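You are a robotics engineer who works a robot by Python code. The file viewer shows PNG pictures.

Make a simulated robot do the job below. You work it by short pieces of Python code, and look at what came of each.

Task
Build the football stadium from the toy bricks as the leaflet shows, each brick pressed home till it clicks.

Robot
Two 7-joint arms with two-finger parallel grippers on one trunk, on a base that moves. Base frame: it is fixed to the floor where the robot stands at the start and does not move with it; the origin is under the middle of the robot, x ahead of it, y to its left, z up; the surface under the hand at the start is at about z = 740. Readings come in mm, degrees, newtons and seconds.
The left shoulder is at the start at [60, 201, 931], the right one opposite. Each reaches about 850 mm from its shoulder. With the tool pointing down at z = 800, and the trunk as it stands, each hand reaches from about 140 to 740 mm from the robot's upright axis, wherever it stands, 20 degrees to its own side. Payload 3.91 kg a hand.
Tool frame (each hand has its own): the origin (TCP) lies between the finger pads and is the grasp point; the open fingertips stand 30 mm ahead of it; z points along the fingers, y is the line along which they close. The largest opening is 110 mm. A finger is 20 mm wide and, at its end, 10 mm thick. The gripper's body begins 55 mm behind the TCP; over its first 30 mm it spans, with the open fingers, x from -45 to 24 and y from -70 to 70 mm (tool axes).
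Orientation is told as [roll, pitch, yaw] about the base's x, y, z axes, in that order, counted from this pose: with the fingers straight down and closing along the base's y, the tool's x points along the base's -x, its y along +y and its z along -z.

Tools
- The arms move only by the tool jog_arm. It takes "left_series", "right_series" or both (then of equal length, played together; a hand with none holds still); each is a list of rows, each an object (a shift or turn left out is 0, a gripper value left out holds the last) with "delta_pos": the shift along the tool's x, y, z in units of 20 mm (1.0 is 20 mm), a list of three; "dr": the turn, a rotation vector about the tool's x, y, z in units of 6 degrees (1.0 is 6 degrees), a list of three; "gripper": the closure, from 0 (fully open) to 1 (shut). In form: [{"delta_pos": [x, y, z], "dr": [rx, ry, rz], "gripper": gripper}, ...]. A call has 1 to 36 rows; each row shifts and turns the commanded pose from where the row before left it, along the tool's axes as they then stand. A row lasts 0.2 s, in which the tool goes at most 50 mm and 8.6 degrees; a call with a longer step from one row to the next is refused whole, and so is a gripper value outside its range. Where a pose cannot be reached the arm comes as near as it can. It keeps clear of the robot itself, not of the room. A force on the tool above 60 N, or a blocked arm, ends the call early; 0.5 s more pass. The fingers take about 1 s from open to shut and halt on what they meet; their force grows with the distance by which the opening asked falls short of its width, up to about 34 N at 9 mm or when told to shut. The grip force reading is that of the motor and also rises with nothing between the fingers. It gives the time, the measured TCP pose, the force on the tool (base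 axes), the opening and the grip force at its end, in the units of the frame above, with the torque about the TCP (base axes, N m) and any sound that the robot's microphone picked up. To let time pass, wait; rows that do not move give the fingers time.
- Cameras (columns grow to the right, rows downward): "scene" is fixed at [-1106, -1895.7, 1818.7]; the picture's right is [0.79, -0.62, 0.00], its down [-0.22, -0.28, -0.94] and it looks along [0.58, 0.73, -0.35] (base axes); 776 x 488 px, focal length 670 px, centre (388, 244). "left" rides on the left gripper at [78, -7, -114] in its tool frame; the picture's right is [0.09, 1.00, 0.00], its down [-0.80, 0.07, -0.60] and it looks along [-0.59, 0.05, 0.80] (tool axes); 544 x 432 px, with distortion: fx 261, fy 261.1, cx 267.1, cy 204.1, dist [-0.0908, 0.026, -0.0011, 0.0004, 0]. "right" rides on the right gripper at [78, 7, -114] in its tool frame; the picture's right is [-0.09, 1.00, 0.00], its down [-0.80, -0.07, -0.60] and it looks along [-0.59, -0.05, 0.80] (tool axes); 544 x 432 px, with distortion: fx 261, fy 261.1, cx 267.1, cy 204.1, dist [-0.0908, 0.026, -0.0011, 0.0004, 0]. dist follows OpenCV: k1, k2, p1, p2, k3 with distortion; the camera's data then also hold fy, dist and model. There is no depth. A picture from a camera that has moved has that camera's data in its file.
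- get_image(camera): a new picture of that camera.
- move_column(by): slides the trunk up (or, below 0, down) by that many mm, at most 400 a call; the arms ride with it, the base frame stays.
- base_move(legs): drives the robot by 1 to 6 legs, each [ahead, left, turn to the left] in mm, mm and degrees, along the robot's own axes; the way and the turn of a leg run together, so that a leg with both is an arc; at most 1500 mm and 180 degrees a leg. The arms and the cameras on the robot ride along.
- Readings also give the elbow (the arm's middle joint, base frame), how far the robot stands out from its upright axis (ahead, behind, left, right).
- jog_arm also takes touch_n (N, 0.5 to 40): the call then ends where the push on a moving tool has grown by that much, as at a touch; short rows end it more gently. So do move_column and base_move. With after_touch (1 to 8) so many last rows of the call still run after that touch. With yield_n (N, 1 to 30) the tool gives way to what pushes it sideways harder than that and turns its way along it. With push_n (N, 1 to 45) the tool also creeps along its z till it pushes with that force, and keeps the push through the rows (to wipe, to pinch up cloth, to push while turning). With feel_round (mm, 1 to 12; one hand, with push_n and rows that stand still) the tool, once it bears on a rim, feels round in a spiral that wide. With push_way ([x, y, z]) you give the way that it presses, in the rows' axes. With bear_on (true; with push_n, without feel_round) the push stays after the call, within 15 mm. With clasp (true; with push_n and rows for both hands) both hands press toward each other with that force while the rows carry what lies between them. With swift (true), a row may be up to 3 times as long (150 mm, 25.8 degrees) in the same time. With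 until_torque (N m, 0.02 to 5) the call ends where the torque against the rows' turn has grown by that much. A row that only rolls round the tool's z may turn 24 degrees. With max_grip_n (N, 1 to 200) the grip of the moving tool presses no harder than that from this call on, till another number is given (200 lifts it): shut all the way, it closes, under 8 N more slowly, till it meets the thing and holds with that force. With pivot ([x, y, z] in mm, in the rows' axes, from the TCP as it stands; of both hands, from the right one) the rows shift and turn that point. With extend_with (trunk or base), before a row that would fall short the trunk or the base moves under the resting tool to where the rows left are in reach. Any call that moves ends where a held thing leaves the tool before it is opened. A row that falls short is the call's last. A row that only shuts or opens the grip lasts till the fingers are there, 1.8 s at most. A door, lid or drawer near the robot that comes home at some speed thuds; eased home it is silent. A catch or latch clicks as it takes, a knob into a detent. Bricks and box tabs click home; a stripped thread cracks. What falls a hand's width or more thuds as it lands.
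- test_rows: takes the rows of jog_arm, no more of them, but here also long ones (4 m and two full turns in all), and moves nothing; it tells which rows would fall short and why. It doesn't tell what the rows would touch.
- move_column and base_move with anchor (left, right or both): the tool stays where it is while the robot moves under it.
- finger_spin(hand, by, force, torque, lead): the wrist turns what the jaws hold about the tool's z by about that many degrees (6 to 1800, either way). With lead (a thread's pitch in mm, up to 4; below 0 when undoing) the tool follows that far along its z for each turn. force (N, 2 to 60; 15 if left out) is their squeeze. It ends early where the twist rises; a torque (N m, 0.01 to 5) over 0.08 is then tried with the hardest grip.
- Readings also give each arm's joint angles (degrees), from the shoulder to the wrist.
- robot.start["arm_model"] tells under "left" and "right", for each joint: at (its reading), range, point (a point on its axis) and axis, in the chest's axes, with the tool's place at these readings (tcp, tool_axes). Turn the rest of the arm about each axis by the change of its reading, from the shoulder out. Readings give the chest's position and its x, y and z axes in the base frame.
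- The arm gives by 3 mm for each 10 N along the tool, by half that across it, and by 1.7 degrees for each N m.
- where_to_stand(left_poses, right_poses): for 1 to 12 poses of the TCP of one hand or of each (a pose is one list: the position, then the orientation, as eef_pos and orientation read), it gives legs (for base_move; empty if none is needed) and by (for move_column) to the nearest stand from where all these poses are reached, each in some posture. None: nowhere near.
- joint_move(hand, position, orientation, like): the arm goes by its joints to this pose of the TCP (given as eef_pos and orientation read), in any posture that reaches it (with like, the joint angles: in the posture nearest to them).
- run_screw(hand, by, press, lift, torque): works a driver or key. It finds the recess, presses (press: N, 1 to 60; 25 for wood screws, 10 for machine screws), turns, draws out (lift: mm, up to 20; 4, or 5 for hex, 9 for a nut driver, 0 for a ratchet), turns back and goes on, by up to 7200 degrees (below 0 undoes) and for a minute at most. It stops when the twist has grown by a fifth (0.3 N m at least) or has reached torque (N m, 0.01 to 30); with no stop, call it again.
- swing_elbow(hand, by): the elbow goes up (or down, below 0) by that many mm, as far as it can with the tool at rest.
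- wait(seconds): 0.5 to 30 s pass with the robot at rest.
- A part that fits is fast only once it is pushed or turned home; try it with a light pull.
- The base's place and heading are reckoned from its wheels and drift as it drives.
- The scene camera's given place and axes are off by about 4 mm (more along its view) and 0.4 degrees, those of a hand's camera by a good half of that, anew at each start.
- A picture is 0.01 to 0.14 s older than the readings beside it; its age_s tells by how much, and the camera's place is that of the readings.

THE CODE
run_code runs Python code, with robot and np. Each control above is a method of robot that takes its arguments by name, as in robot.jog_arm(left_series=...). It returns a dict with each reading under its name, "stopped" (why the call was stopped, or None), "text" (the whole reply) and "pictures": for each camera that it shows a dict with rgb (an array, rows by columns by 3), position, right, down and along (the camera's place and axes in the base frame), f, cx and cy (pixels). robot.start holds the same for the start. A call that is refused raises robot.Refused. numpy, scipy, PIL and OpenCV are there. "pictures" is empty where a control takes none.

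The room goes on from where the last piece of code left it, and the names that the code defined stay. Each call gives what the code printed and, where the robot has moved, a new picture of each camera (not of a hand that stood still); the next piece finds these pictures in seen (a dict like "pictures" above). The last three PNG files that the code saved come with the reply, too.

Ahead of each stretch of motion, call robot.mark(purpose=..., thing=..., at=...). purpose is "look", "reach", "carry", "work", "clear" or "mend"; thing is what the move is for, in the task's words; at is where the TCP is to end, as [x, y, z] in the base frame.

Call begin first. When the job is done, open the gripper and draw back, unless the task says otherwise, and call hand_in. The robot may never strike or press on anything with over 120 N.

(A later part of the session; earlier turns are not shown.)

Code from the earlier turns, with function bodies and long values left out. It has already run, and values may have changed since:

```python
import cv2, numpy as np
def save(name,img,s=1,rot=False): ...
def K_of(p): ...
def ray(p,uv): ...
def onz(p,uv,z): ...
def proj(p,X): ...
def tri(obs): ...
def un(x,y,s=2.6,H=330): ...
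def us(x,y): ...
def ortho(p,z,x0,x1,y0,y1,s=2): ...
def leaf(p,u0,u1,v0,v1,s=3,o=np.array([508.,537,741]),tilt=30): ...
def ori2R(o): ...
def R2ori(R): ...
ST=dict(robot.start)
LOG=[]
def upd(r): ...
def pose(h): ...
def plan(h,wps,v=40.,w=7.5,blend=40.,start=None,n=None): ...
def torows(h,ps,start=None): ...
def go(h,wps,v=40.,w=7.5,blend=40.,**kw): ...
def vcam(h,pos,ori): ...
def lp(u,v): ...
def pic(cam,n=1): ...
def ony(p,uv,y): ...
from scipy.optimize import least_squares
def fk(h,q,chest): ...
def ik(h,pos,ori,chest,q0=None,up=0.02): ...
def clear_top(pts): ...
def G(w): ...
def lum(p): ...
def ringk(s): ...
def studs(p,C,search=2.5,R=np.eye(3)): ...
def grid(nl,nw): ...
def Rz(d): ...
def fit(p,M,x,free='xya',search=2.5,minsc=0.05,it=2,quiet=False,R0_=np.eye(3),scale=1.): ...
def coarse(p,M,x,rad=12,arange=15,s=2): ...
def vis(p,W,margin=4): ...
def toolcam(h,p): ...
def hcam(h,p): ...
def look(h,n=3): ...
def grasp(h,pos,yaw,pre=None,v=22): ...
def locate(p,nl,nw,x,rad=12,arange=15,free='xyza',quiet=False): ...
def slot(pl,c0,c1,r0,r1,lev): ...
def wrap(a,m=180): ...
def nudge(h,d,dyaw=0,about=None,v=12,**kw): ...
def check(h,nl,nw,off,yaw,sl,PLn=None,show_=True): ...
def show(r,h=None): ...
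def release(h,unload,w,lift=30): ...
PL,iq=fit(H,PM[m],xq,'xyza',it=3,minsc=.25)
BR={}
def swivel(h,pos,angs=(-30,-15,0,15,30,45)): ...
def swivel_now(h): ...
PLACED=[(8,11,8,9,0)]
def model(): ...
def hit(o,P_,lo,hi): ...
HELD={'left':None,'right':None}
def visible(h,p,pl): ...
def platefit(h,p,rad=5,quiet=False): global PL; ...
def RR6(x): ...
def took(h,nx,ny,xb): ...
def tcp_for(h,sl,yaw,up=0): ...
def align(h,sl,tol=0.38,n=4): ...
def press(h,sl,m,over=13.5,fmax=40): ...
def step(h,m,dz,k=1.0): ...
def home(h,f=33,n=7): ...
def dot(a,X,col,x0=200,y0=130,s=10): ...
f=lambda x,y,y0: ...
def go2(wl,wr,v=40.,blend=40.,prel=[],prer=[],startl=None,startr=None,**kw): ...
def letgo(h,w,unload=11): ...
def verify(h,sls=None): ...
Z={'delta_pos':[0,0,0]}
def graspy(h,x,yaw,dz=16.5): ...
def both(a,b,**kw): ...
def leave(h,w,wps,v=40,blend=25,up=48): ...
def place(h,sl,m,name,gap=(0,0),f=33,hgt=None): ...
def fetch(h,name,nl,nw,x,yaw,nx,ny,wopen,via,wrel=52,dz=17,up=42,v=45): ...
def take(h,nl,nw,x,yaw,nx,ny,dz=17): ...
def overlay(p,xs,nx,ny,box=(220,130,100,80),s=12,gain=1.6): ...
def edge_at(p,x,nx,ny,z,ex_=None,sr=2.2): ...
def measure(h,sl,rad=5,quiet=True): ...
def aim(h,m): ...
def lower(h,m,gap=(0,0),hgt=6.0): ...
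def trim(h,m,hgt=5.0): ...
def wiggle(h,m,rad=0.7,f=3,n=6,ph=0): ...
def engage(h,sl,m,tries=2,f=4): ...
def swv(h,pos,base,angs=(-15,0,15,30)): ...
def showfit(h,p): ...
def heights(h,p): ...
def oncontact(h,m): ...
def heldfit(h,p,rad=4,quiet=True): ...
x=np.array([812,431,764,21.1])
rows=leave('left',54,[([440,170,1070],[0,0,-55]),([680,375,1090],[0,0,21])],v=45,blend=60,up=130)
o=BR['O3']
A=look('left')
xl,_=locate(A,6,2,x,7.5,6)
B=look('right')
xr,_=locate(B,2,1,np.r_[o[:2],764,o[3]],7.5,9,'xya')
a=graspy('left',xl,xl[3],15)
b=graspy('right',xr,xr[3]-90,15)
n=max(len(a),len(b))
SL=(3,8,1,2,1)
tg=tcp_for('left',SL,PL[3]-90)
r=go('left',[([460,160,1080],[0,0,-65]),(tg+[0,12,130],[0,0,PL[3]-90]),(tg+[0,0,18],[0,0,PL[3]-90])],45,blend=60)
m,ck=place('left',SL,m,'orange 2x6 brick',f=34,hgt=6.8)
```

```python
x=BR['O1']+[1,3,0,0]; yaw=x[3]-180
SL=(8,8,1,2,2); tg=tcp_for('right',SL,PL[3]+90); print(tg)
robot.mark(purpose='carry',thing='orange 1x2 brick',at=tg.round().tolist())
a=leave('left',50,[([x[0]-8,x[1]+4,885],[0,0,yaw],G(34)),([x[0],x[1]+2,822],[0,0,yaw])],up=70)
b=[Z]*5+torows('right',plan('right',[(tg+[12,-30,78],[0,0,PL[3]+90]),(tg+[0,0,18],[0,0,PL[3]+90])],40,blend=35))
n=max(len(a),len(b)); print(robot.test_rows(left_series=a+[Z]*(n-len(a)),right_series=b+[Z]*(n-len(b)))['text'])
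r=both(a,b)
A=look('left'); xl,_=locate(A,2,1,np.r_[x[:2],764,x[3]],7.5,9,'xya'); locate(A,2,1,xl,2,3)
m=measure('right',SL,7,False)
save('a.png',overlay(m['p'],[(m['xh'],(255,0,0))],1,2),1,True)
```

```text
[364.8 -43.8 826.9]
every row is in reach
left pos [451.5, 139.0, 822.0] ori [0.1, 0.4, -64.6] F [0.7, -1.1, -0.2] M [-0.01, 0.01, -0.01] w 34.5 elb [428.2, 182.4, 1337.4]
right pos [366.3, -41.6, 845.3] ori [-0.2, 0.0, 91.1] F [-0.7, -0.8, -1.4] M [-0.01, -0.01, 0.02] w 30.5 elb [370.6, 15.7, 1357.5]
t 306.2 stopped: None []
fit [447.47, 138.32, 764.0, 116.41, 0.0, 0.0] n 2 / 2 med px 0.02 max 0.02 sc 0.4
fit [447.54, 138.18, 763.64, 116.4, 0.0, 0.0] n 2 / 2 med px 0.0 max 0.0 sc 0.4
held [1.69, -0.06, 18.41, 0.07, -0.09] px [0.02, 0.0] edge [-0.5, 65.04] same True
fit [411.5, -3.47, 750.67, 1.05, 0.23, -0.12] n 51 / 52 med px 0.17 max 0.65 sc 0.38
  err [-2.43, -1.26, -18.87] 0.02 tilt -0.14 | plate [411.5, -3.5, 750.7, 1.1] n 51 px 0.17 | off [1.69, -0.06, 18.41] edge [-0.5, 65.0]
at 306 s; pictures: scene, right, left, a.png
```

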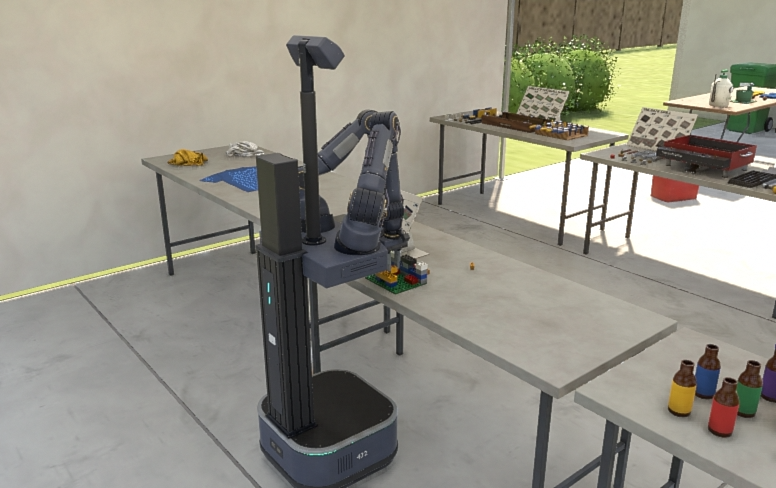

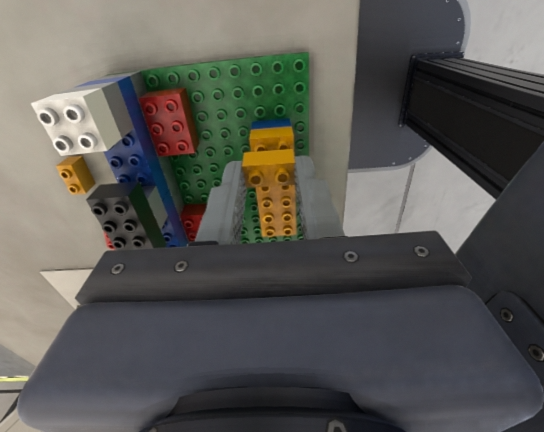

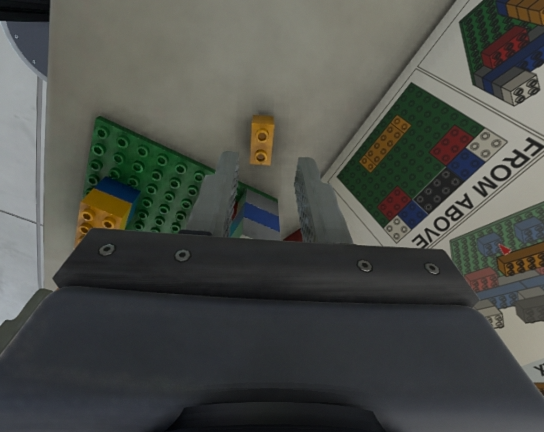

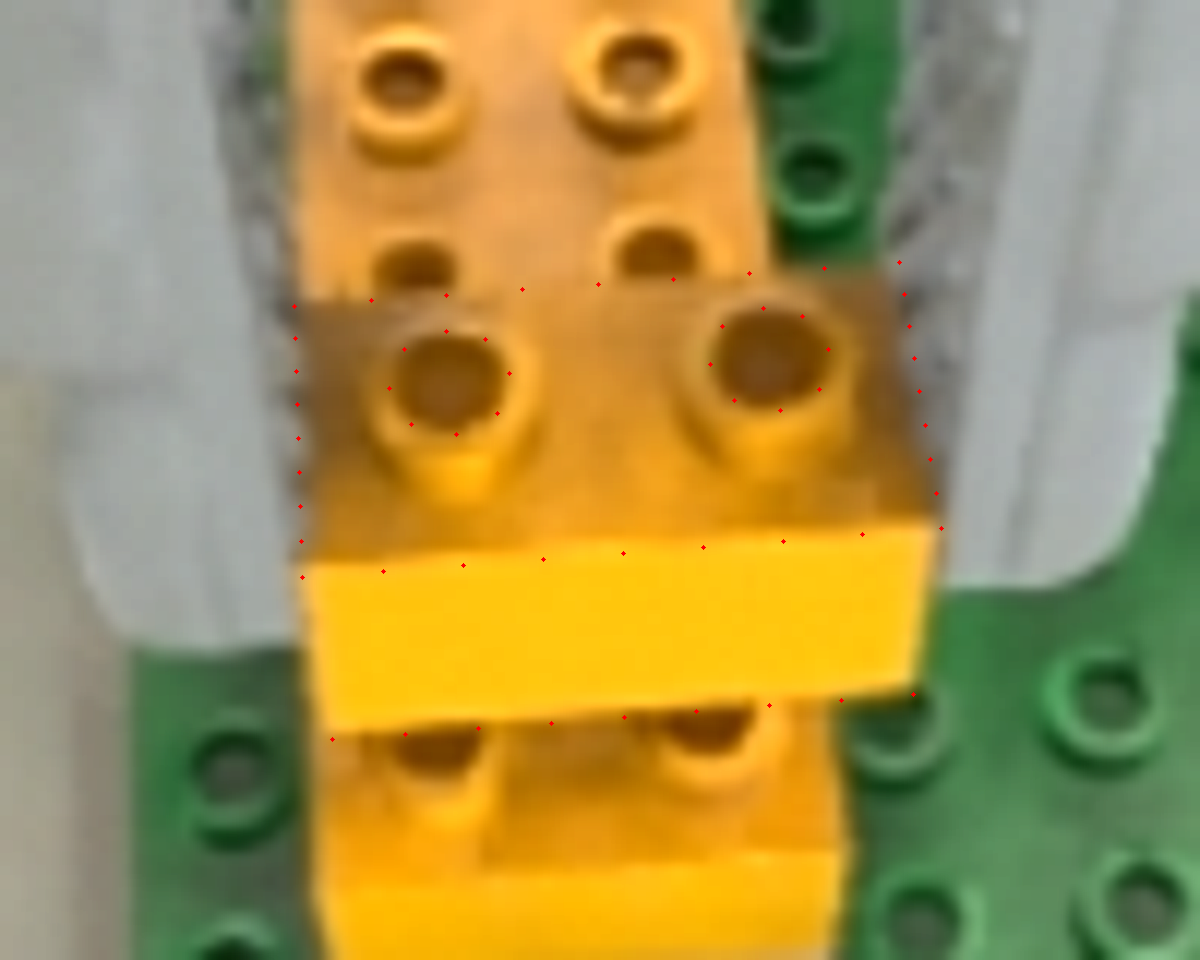

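```python
def place(h,sl,m,name,gap=(0,0),f=33,hgt=None,tries=2):
    if hgt is None: hgt=8.0 if m['e'][2]<-18 else 6.3
    lower(h,m,gap,hgt); m=measure(h,sl)
    m,ok=engage(h,sl,m,tries)
    if not ok: print('NOT ENGAGED'); return m,False
    robot.mark(purpose='work',thing=name,at=(pose(h)[0]-[0,0,4]).round().tolist())
    r,ck=home(h,f)
    try: m=measure(h,sl)
    except RuntimeError as e: print(e)
    if ck: PLACED.append(sl); HELD[h]=None
    print('CLICK' if ck else 'NO CLICK'); return m,ck
m,ck=place('right',SL,m,'orange 1x2 brick',f=22,hgt=6.8,tries=1)
```

```text
right pos [365.5, -43.6, 833.8] ori [-0.2, 0.0, 91.1] F [-0.1, 0.3, -0.2] M [-0.01, 0.02, 0.0] w 30.5 elb [372.8, 34.2, 1341.9]
t 307.0 stopped: None []
  err [-1.11, 0.74, -7.77] 0.13 tilt -0.16 | plate [411.9, -3.5, 750.1, 1.1] n 49 px 0.15 | off [1.66, -0.06, 18.47] edge [-0.5, 68.5]
  trim F [0.3, -0.2, -0.2]
  err [0.95, 0.64, -4.78] 0.25 tilt -0.13 | plate [411.5, -2.6, 751.0, 1.0] n 46 px 0.15 | off [1.72, -0.04, 18.38] edge [-0.5, 71.2]
  F [1.8, -1.2, 3.3] [-0.03, -0.05, 0.03] [364.9, -42.0, 829.3] None False
  err [-0.02, -0.36, -1.96] -0.39 tilt -0.05 | plate [412.1, -3.1, 751.2, 1.0] n 45 px 0.13 | off [1.7, -0.05, 18.47] edge [-0.5, 72.0]
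right pos [363.8, -42.3, 826.3] ori [-0.1, 0.1, 91.6] F [0.9, 0.1, 18.1] M [-0.06, -0.04, 0.04] w 30.5 elb [375.4, 47.5, 1329.3]
t 311.2 stopped: None ['heard: click']
  err [-0.06, -0.18, 0.85] -0.34 tilt -0.31 | plate [411.1, -3.3, 751.1, 1.0] n 46 px 0.14 | off [1.7, -0.07, 18.37] edge [0.4, 4.0]
CLICK
at 311 s; pictures: scene, right
```

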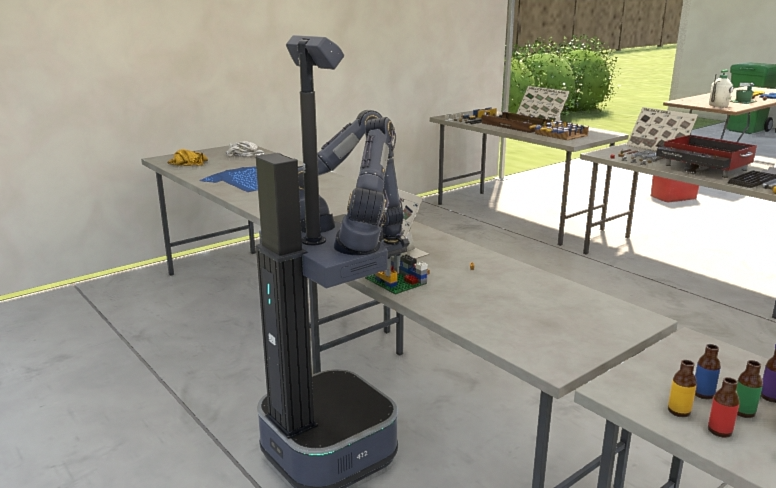

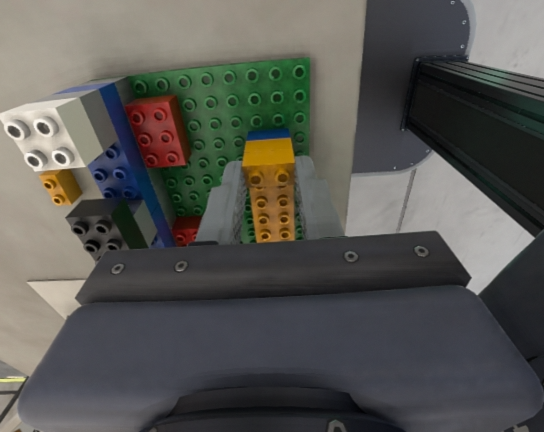

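```python
def leave(h,w,wps,v=40,blend=25,up=48):
    F=ST[h+'_contact_force'][2]; pre,st=letgo(h,w,float(np.clip(F*0.34,0,11))); return pre+torows(h,plan(h,[(st[0]+[0,0,up],st[1])]+wps,v,blend=blend,start=st),st)
o=BR['O4']; robot.mark(purpose='reach',thing='orange 1x2 bricks',at=[448,138,782])
b=leave('right',50,[([560,-105,895],[0,0,120]),([o[0]-10,o[1],860],[0,0,o[3]+90]),([o[0],o[1],822],[0,0,o[3]+90])],up=70,v=45)
a=graspy('left',xl,xl[3]-180,18)+[{'gripper':1.0}]+[Z]*3
n=max(len(a),len(b)); print(robot.test_rows(left_series=a+[Z]*(n-len(a)),right_series=b+[Z]*(n-len(b)))['text'])
r=both(a,b); assert 12<r['left_width']<17
pg=took('left',2,1,xl)
B=look('right'); xr,_=locate(B,2,1,np.r_[o[:2],764,o[3]],7.5,9,'xya'); locate(B,2,1,xr,2,3)
SL=(3,3,1,2,2); tg=tcp_for('left',SL,PL[3]-180); print(tg)
wl=[([445,138,880],[0,0,-75]),(tg+[5,25,62],[0,0,-165]),(tg+[0,0,20],[0,0,PL[3]-180])]
print(robot.test_rows(left_series=torows('left',plan('left',wl,40,blend=25)))['text'])
```

```text
every row is in reach
left pos [448.4, 137.9, 783.9] ori [0.0, 0.1, -63.5] F [-0.3, 0.4, 1.0] M [0.0, -0.02, 0.03] w 14.3 elb [439.2, 149.6, 1301.7]
right pos [739.3, -98.2, 818.7] ori [-0.2, -0.3, 140.5] F [-0.8, -0.7, 0.2] M [0.01, 0.04, 0.04] w 50.2 elb [500.6, -214.6, 1193.1]
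t 315.7 stopped: None []
held [0.43, 0.23, 19.42, 0.18, -0.41] px [0.05, 0.03] edge [-0.5, 23.5] same False
in tool [ 0.4  0.2 19.4] yaw -0.18
fit [737.79, -95.1, 764.0, 50.96, 0.0, 0.0] n 2 / 2 med px 0.07 max 0.07 sc 0.37
fit [737.37, -94.7, 762.84, 50.99, 0.0, 0.0] n 2 / 2 med px 0.0 max 0.0 sc 0.37
[362.   36.  828.2]
every row is in reach
at 316 s; pictures: scene, right, left
```

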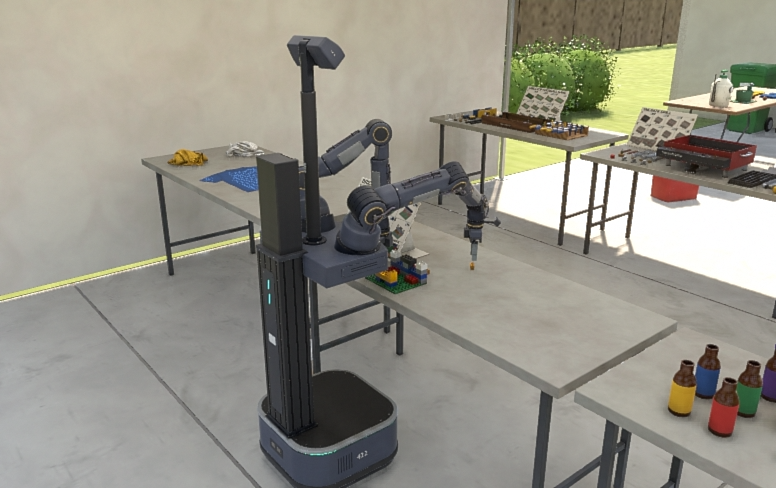

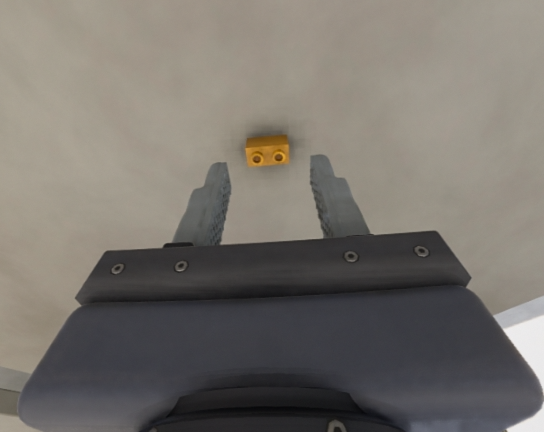

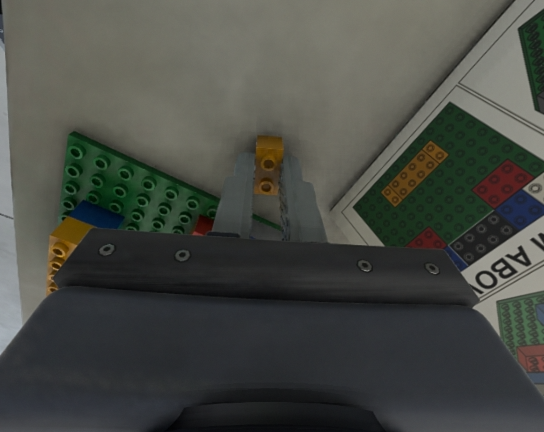

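```python
robot.mark(purpose='carry',thing='orange 1x2 brick',at=tg.round().tolist())
a=torows('left',plan('left',wl,40,blend=25)); b=graspy('right',np.r_[xr[:2],763.4],xr[3]+90,15)+[{'gripper':1.0}]
r=both(a,b); assert 28<r['right_width']<33
took('right',1,2,xr)
m=measure('left',SL,7,False)
save('a.png',overlay(m['p'],[(m['xh'],(255,0,0))],2,1,(215,120,100,90),11),1,True)
m,ck=place('left',SL,m,'orange 1x2 brick',f=22,hgt=6.8,tries=1)
```

```text
left pos [359.1, 37.9, 848.1] ori [0.1, -0.1, -178.7] F [-0.3, 0.3, 0.4] M [0.02, 0.01, 0.03] w 14.3 elb [424.5, 164.7, 1330.3]
right pos [739.0, -94.9, 780.3] ori [0.5, 0.0, 140.9] F [-0.1, -0.5, 0.8] M [-0.01, -0.01, 0.01] w 30.3 elb [505.5, -202.7, 1165.3]
t 320.0 stopped: None []
held [-2.95, 0.06, 18.99, -0.56, 0.5] px [0.09, 0.06] edge [-0.3, 19.54] same False
in tool [-3.   0.1 19. ] yaw 0.56
held [0.65, 0.09, 19.23, 0.51, -0.68] px [0.07, 0.08] edge [-0.5, 38.52] same True
fit [411.18, -3.59, 751.1, 0.73, 0.17, 0.1] n 67 / 69 med px 0.13 max 0.45 sc 0.48
  err [3.35, -2.14, -19.95] -0.06 tilt 0.68 | plate [411.2, -3.6, 751.1, 0.7] n 67 px 0.13 | off [0.65, 0.09, 19.23] edge [-0.5, 38.5]
left pos [363.8, 36.0, 834.7] ori [0.1, -0.1, -178.6] F [-0.2, 0.7, 0.4] M [0.02, 0.03, 0.0] w 14.3 elb [428.4, 154.5, 1322.9]
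t 321.0 stopped: None []
  err [-1.23, -0.46, -6.93] -0.09 tilt 1.09 | plate [411.3, -3.8, 750.6, 0.8] n 65 px 0.11 | off [0.7, 0.07, 19.42] edge [-0.5, 24.3]
  trim F [-0.4, 2.0, 1.7]
  err [-0.42, -0.27, -4.77] -0.22 tilt -0.11 | plate [411.9, -4.2, 749.0, 0.8] n 63 px 0.11 | off [0.64, 0.08, 19.47] edge [-0.5, 24.3]
  F [-0.2, -0.6, 0.5] [0.03, -0.05, -0.01] [363.1, 34.9, 830.6] None False
  err [-0.34, -0.12, -3.5] 0.5 tilt 0.12 | plate [412.5, -4.5, 750.2, 0.9] n 62 px 0.11 | off [0.61, 0.13, 19.35] edge [-0.5, 34.4]
left pos [362.0, 35.3, 829.0] ori [0.1, 1.1, -179.3] F [1.8, 1.2, 23.2] M [0.09, 0.11, 0.04] w 14.3 elb [424.3, 141.5, 1319.2]
t 325.3 stopped: None ['heard: click']
  err [-0.88, 0.01, -0.92] 0.58 tilt -0.23 | plate [411.1, -4.0, 751.2, 0.9] n 62 px 0.14 | off [0.73, 0.2, 19.24] edge [-0.1, 5.6]
CLICK
at 325 s; pictures: scene, right, left, a.png
```

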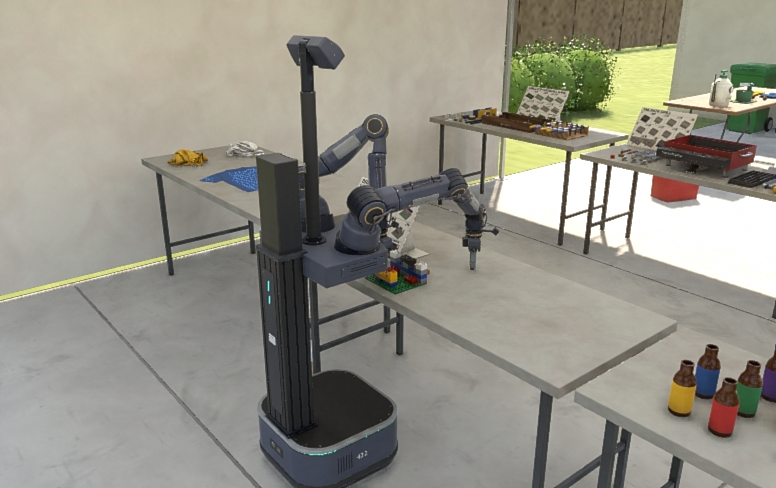

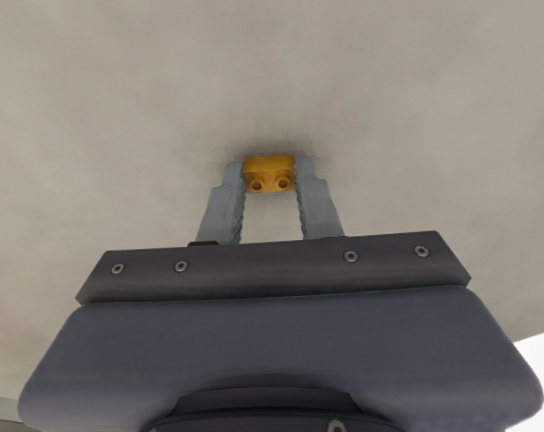

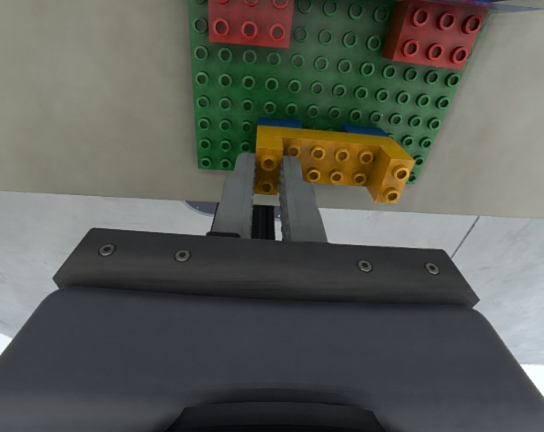

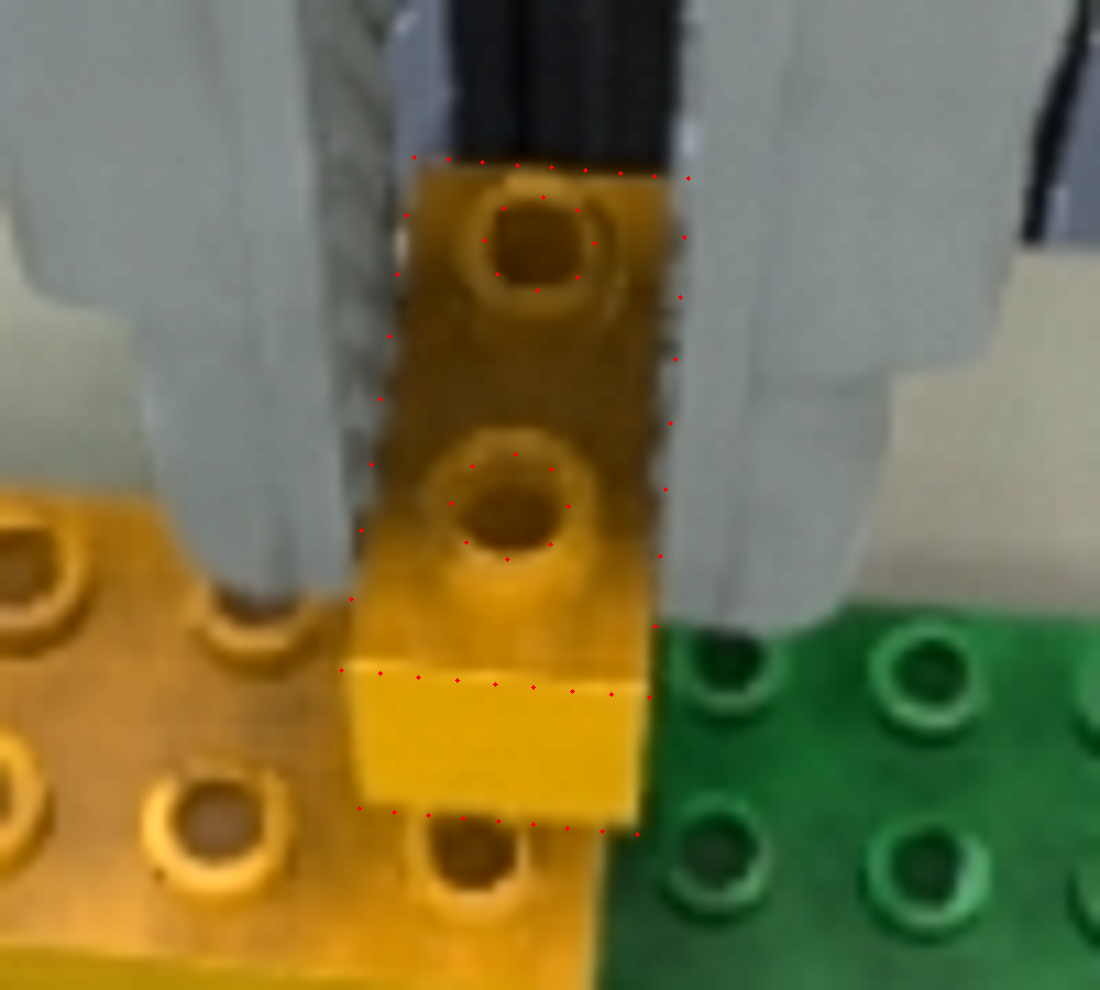

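```python
SL=(3,3,1,2,3); tg=tcp_for('right',SL,PL[3]+90); print(tg)
robot.mark(purpose='carry',thing='orange 1x2 brick',at=tg.round().tolist())
a=leave('left',36,[([400,330,1000],[0,0,-90],G(110))],up=75)
b=[Z]*4+torows('right',plan('right',[([728,-93,905],[0,0,135]),(tg+[15,-8,68],[0,0,PL[3]+90]),(tg+[0,0,18],[0,0,PL[3]+90])],40,blend=30))
n=max(len(a),len(b)); print(n,robot.test_rows(left_series=a+[Z]*(n-len(a)),right_series=b+[Z]*(n-len(b)))['text'])
r=both(a,b)
m=measure('right',SL,7,False)
save('a.png',overlay(m['p'],[(m['xh'],(255,0,0))],1,2,gain=1.1),1,True)
m,ck=place('right',SL,m,'orange 1x2 brick',f=22,hgt=6.5,tries=1)
```

```text
[362.6  32.2 847. ]
20 every row is in reach
left pos [398.1, 330.5, 1001.4] ori [0.1, -0.2, -89.7] F [0.7, 0.5, -0.3] M [0.0, 0.01, -0.01] w 109.5 elb [197.8, 383.2, 1443.7]
right pos [361.5, 35.0, 864.1] ori [-0.3, -0.1, 91.0] F [-0.3, 0.3, 0.8] M [-0.04, 0.01, 0.0] w 30.3 elb [359.9, -4.9, 1380.5]
t 330.3 stopped: None []
held [-2.87, -0.04, 18.83, -0.5, 0.93] px [0.07, 0.03] edge [-0.4, 35.19] same True
fit [410.2, -2.47, 750.37, 1.07, 0.15, 0.03] n 64 / 66 med px 0.19 max 0.49 sc 0.34
  err [-0.24, -1.13, -17.98] -0.43 tilt -0.98 | plate [410.2, -2.5, 750.4, 1.1] n 64 px 0.19 | off [-2.87, -0.04, 18.83] edge [-0.4, 35.2]
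right pos [363.7, 31.6, 852.7] ori [-0.3, -1.1, 90.6] F [-0.7, 0.0, -0.5] M [-0.01, 0.0, 0.02] w 30.3 elb [358.2, 9.2, 1370.5]
t 331.1 stopped: None []
  err [-0.75, 0.59, -6.99] -0.11 tilt -0.29 | plate [412.1, -3.0, 749.9, 1.1] n 61 px 0.18 | off [-2.89, -0.01, 18.83] edge [-0.4, 46.2]
  trim F [0.1, -0.7, -0.9]
  err [0.66, 0.21, -4.97] 0.16 tilt -0.2 | plate [410.7, -4.3, 749.5, 0.9] n 63 px 0.18 | off [-2.82, -0.03, 18.75] edge [-0.3, 49.4]
  F [0.4, 0.4, 4.6] [0.01, 0.01, 0.02] [361.8, 30.9, 847.8] None False
  err [0.05, -0.9, -0.75] 0.09 tilt 0.16 | plate [410.8, -5.7, 751.4, 1.3] n 60 px 0.2 | off [-2.88, -0.03, 18.82] edge [-0.4, 48.7]
right pos [362.7, 31.3, 844.7] ori [-0.1, -1.0, 90.7] F [1.2, 0.2, 22.3] M [-0.07, 0.19, -0.02] w 30.3 elb [361.9, 19.5, 1362.6]
t 335.1 stopped: None ['heard: click']
  err [0.02, -1.04, 1.86] 0.43 tilt 0.26 | plate [411.8, -4.9, 750.9, 1.4] n 58 px 0.19 | off [-2.93, -0.06, 18.8] edge [1.0, 4.8]
CLICK
at 335 s; pictures: scene, right, left, a.png
```

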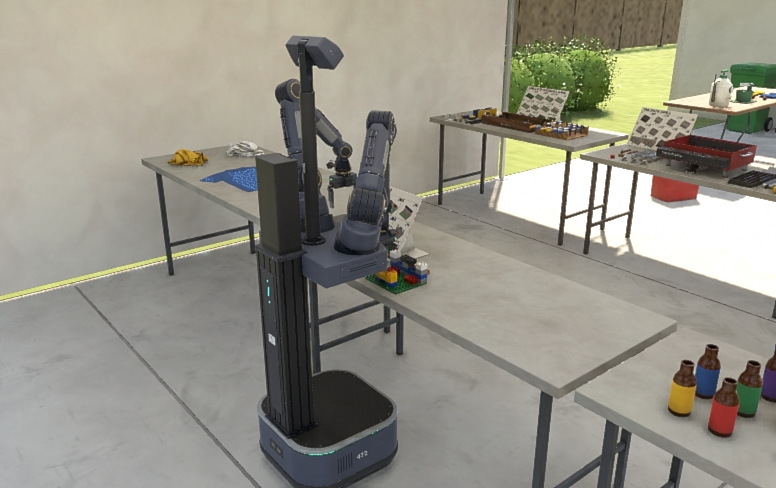

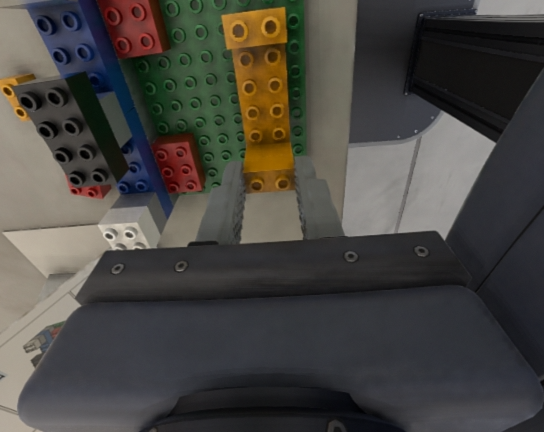

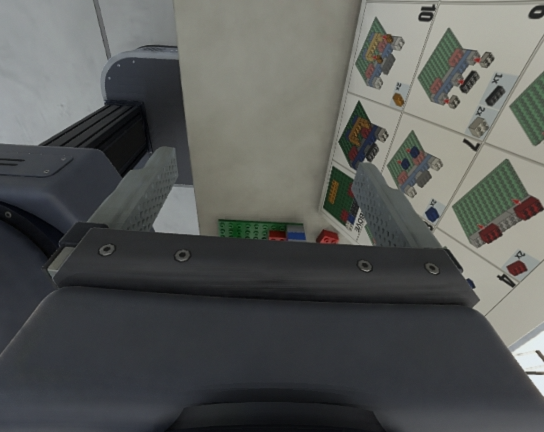

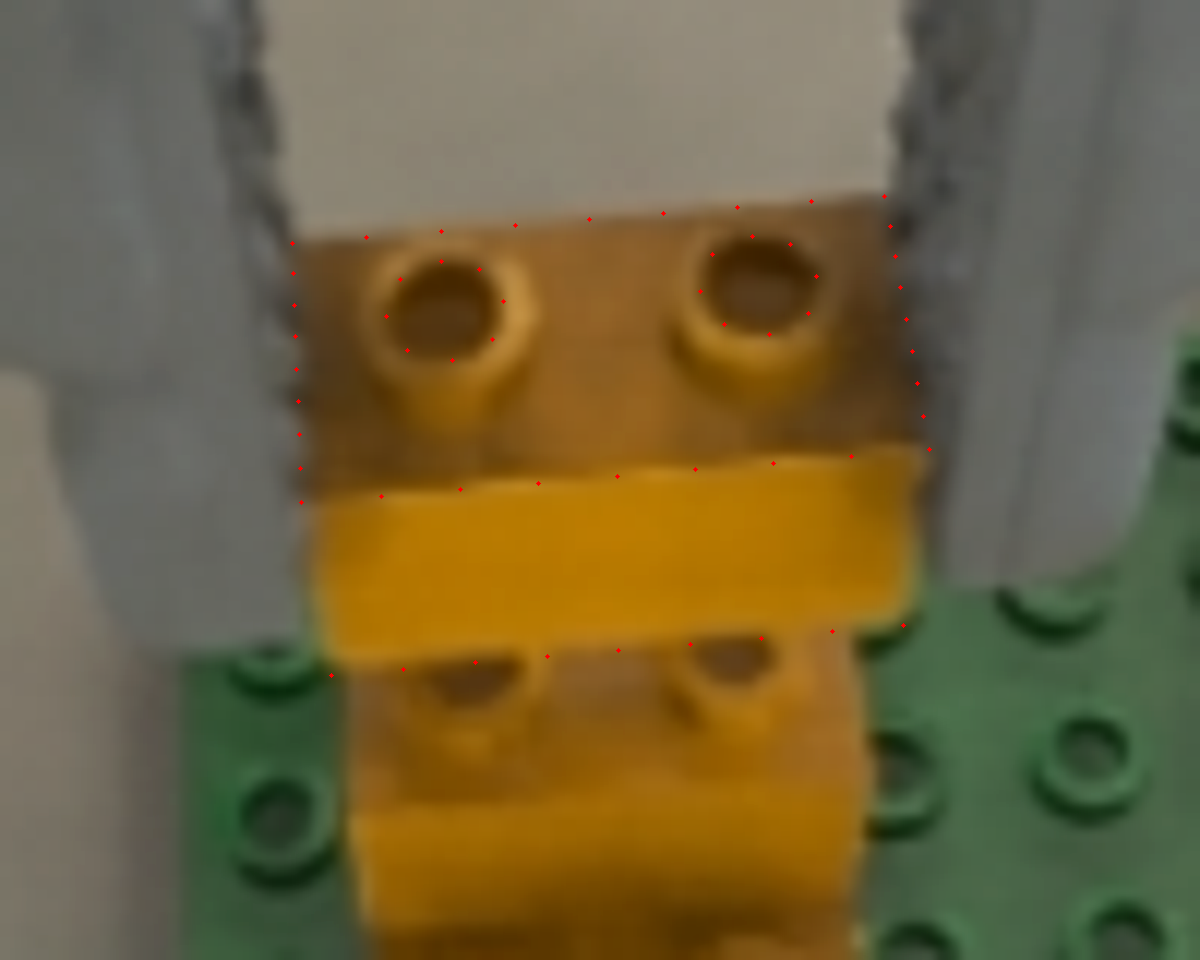

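```python
o=BR['O2']; yaw=o[3]-90; robot.mark(purpose='reach',thing='orange 1x2 brick',at=[556,-17,779])
rows=leave('right',50,[([o[0]-4,o[1],895],[0,0,yaw+12]),([o[0],o[1],822],[0,0,yaw])],up=52,v=40)
print(robot.test_rows(right_series=rows)['text'])
r=upd(robot.jog_arm(right_series=rows)); show(r,'right')
B=look('right'); xr,_=locate(B,2,1,np.r_[o[:2],763.6,o[3]],7.5,9,'xya')
r=grasp('right',np.r_[xr[:2],763.6+15.5],xr[3]-90); assert 28<r['right_width']<33
took('right',1,2,xr); print('by height',r['right_eef_pos'][2]-763.6)
SL=(8,8,1,2,3); tg=tcp_for('right',SL,PL[3]+90); print(tg)
robot.mark(purpose='carry',thing='orange 1x2 brick',at=tg.round().tolist())
r=go('right',[([555,-19,905],[0,0,15]),(tg+[8,0,62],[0,0,PL[3]+85]),(tg+[0,0,18],[0,0,PL[3]+90])],40,blend=22)
m=measure('right',SL,7,False)
save('a.png',overlay(m['p'],[(m['xh'],(255,0,0))],1,2,gain=1.1),1,True)
```

```text
every row is in reach
right pos [558.8, -17.8, 824.7] ori [0.1, 0.0, -1.1] F [-0.6, 1.0, -0.2] M [0.0, 0.06, 0.0] w 50.2 elb [452.8, -86.3, 1317.5]
t 339.4 stopped: None []
fit [556.52, -17.23, 763.6, 88.76, 0.0, 0.0] n 2 / 2 med px 0.1 max 0.1 sc 0.44
right pos [553.9, -16.4, 779.6] ori [-0.3, -0.1, -0.9] F [0.3, -0.8, 2.0] M [-0.08, -0.04, 0.0] w 30.2 elb [466.8, -67.3, 1281.9]
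t 341.4 stopped: None []
held [-2.29, 0.03, 15.81, 0.38, 0.28] px [0.04, 0.06] edge [-0.4, 18.25] same False
in tool [-2.3  0.  15.8] yaw -0.38
by height 16.0
[364.8 -48.3 843.5]
right pos [364.3, -51.1, 856.8] ori [-0.1, -0.1, 91.0] F [0.2, 0.4, 0.9] M [0.01, 0.03, 0.02] w 30.2 elb [360.3, 14.3, 1367.6]
t 345.1 stopped: None []
held [-2.4, -0.05, 16.08, -0.34, 0.6] px [0.2, 0.18] edge [-0.4, 53.39] same True
fit [411.15, -5.08, 750.7, 1.09, 0.2, 0.04] n 49 / 50 med px 0.15 max 0.43 sc 0.36
  err [-0.37, 2.66, -13.34] -0.25 tilt -0.7 | plate [411.2, -5.1, 750.7, 1.1] n 49 px 0.15 | off [-2.4, -0.05, 16.08] edge [-0.4, 53.4]
at 345 s; pictures: scene, right, a.png
```

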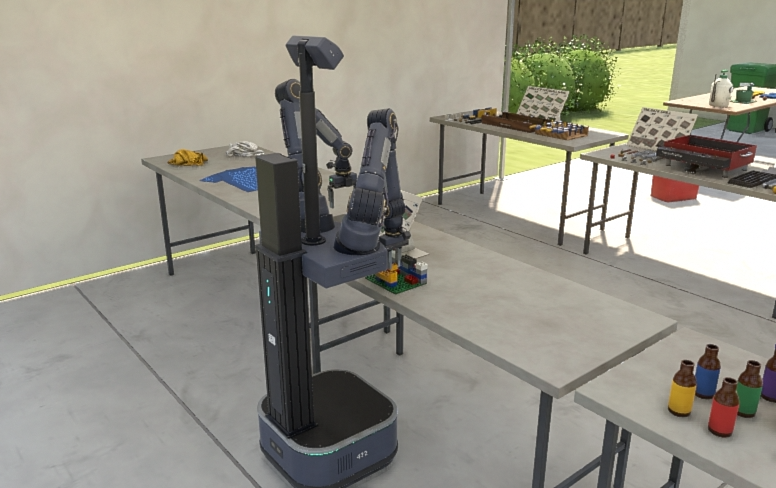

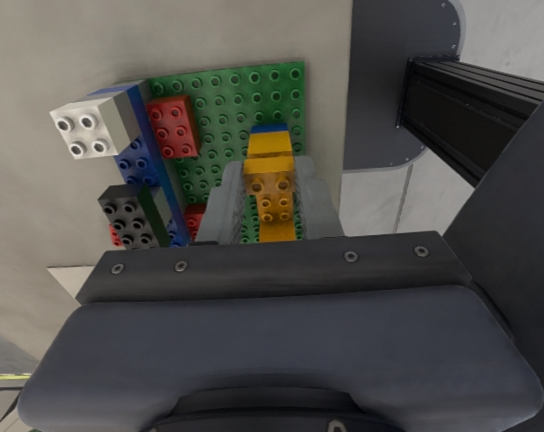

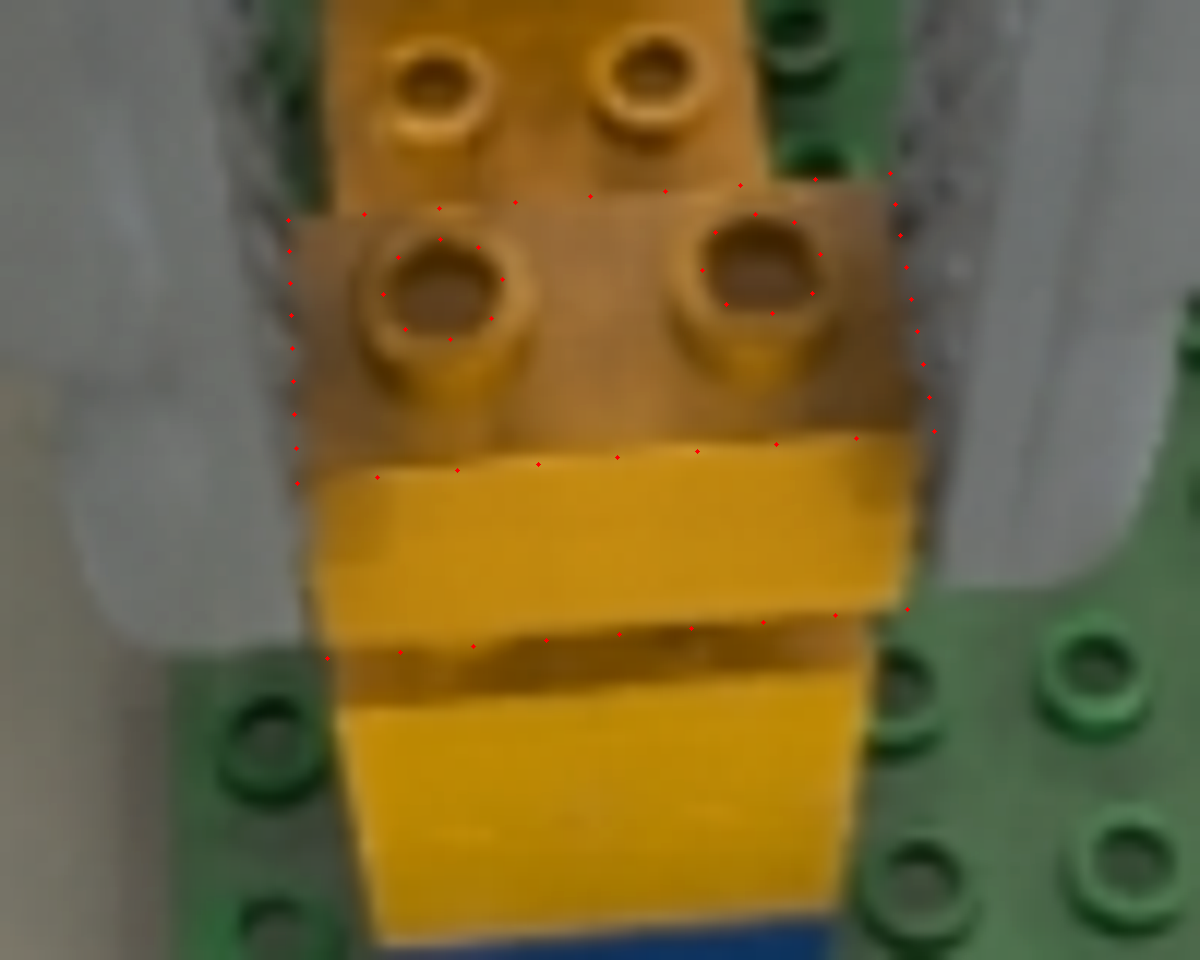

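```python
m,ck=place('right',SL,m,'orange 1x2 brick',f=22,hgt=6.5,tries=1)
```

```text
right pos [363.8, -47.8, 850.0] ori [-0.1, -0.1, 91.0] F [0.3, -0.6, 0.9] M [0.01, 0.02, -0.02] w 30.2 elb [359.1, 27.5, 1357.3]
t 345.8 stopped: None []
  err [-0.29, 0.04, -5.92] -0.15 tilt -0.69 | plate [410.8, -4.4, 751.3, 1.1] n 48 px 0.14 | off [-2.4, -0.07, 16.09] edge [-0.4, 69.9]
  F [-1.0, 0.4, 2.1] [0.04, 0.01, 0.02] [364.1, -46.5, 845.9] None False
  err [-0.05, 0.07, -2.87] -0.45 tilt -0.33 | plate [411.4, -3.4, 750.1, 0.9] n 48 px 0.13 | off [-2.38, -0.09, 16.04] edge [-0.4, 68.1]
right pos [363.3, -47.0, 844.0] ori [-0.4, -0.2, 91.0] F [1.6, -0.9, 24.0] M [0.07, -0.07, 0.0] w 30.2 elb [364.8, 39.3, 1346.5]
t 349.1 stopped: None ['heard: click']
  err [0.03, -0.14, 0.35] 0.02 tilt -0.23 | plate [410.8, -3.6, 751.4, 1.1] n 47 px 0.16 | off [-2.54, -0.04, 16.22] edge [1.0, 1.9]
CLICK
at 349 s; pictures: scene, right
```

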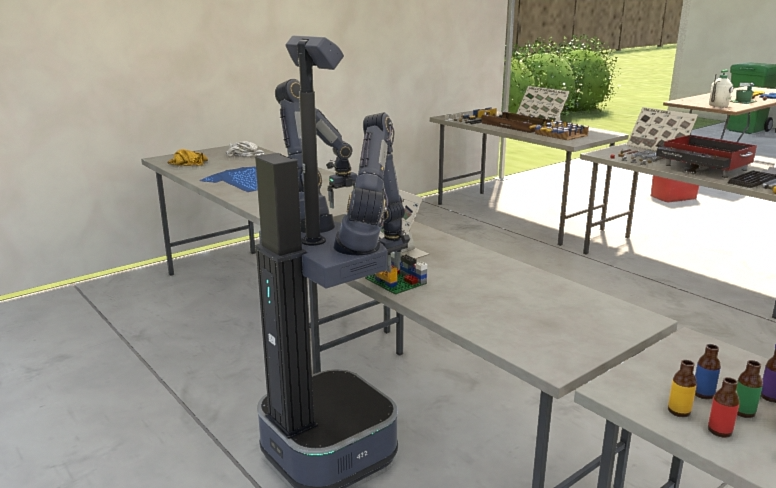

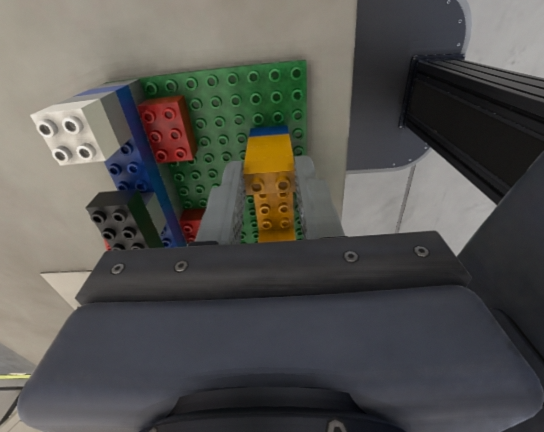

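```python
robot.mark(purpose='clear',thing='football stadium',at=[420,-70,1010])
rows=leave('right',56,[([420,-70,1010],[0,0,91],G(110))],up=70)
r=upd(robot.jog_arm(right_series=rows)); show(r)
p=look('right',5); platefit('right',p,6); heights('right',p); print(len(PLACED))
save('a.png',p['rgb'][0:240,130:410],5,True)
S3=pic('scene',5); save('b.png',S3['rgb'][215:315,345:465],10)
def topcolor():
    V=visible('right',p,PL); print(len(V))
topcolor()
```

```text
left pos [397.7, 329.5, 1002.3] ori [0.1, -0.2, -89.7] F [0.0, 0.5, -0.2] M [0.01, 0.0, 0.02] w 109.5 elb [200.0, 384.7, 1446.7]
right pos [419.0, -73.3, 1009.5] ori [0.2, -0.4, 90.9] F [0.6, 0.3, 0.3] M [0.01, -0.02, 0.01] w 110.1 elb [275.4, -237.8, 1438.8]
t 351.7 stopped: None []
fit [409.94, -3.64, 751.04, 1.09, -0.05, 0.1] n 18 / 93 med px 0.17 max 0.59 sc 0.23
Traceback (most recent call last):
  File "code82", line 5, in <module>
    p=look('right',5); platefit('right',p,6); heights('right',p); print(len(PLACED))
                       ~~~~~~~~^^^^^^^^^^^^^
  File "code26", line 43, in platefit
    if i is None or i['ok'].sum()<0.6*len(M) or np.median(i['e'])>0.35: raise RuntimeError('bad plate fit')
                                                                        ^^^^^^^^^^^^^^^^^^^^^^^^^^^^^^^^^^^
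RuntimeError: bad plate fit
at 352 s; pictures: scene, right
```

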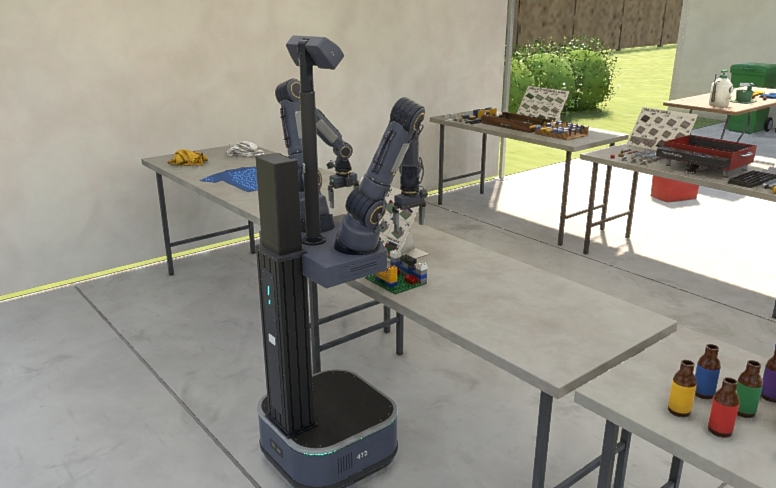

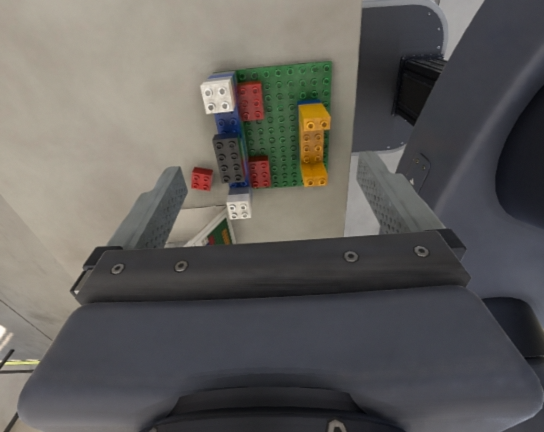

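```python
V=visible('right',p,PL); x,i=fit(p,V,[409.9,-3.6,751,1.1],'xyzaij',minsc=.04,it=3); Rp=RR6(x)
for sl in PLACED:
    c0,c1,r0,r1,l=sl; M=np.array([[(r_-4.5)*16,(5.5-c)*16,19.2*(l+1)] for r_ in range(r0,r1+1) for c in range(c0,c1+1)])
    M=np.array([q for q in M if (np.abs(V-q).sum(1)<.1).any()])
    if len(M)<2: continue
    W=M@Rp.T+x[:3]; uv,sc=studs(p,W,2.5,Rp); ok=sc>.04
    if ok.sum()<2: continue
    s=least_squares(lambda z:(proj(p,W[ok]+z[0]*Rp[:,2])-uv[ok]).ravel(),[0.]); print(sl,'height over seat',round(s.x[0],2),'n',ok.sum(),'px',round(float(np.abs(s.fun).mean()),2))
print(len(PLACED), sum('click' in r_['text'] for r_ in LOG), [l for r_ in LOG for l in r_['text'].split('\n') if 'heard' in l and 'click' not in l])
save('a.png',p['rgb'][40:240,170:370],6,True)
S3=pic('scene',5); save('b.png',S3['rgb'][215:315,345:465],10)
print('spare red',onz(p,[(202,181)],764))
```

```text
fit [409.89, -3.14, 750.99, 1.17, 0.27, 0.19] n 93 / 93 med px 0.21 max 0.98 sc 0.14
(8, 10, 6, 7, 0) height over seat 0.82 n 6 px 0.09
(1, 3, 6, 7, 0) height over seat -0.26 n 6 px 0.12
(6, 11, 8, 9, 1) height over seat 0.32 n 2 px 0.04
(4, 7, 8, 9, 3) height over seat 0.22 n 8 px 0.13
(10, 11, 8, 9, 3) height over seat 0.06 n 4 px 0.05
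(0, 1, 8, 9, 3) height over seat -0.71 n 4 px 0.14
(3, 8, 1, 2, 1) height over seat -0.62 n 6 px 0.07
(3, 3, 1, 2, 3) height over seat -1.52 n 2 px 0.12
(8, 8, 1, 2, 3) height over seat 0.01 n 2 px 0.13
20 20 []
spare red [[534.9  59.4 764. ]]
at 352 s; pictures: a.png, b.png
```

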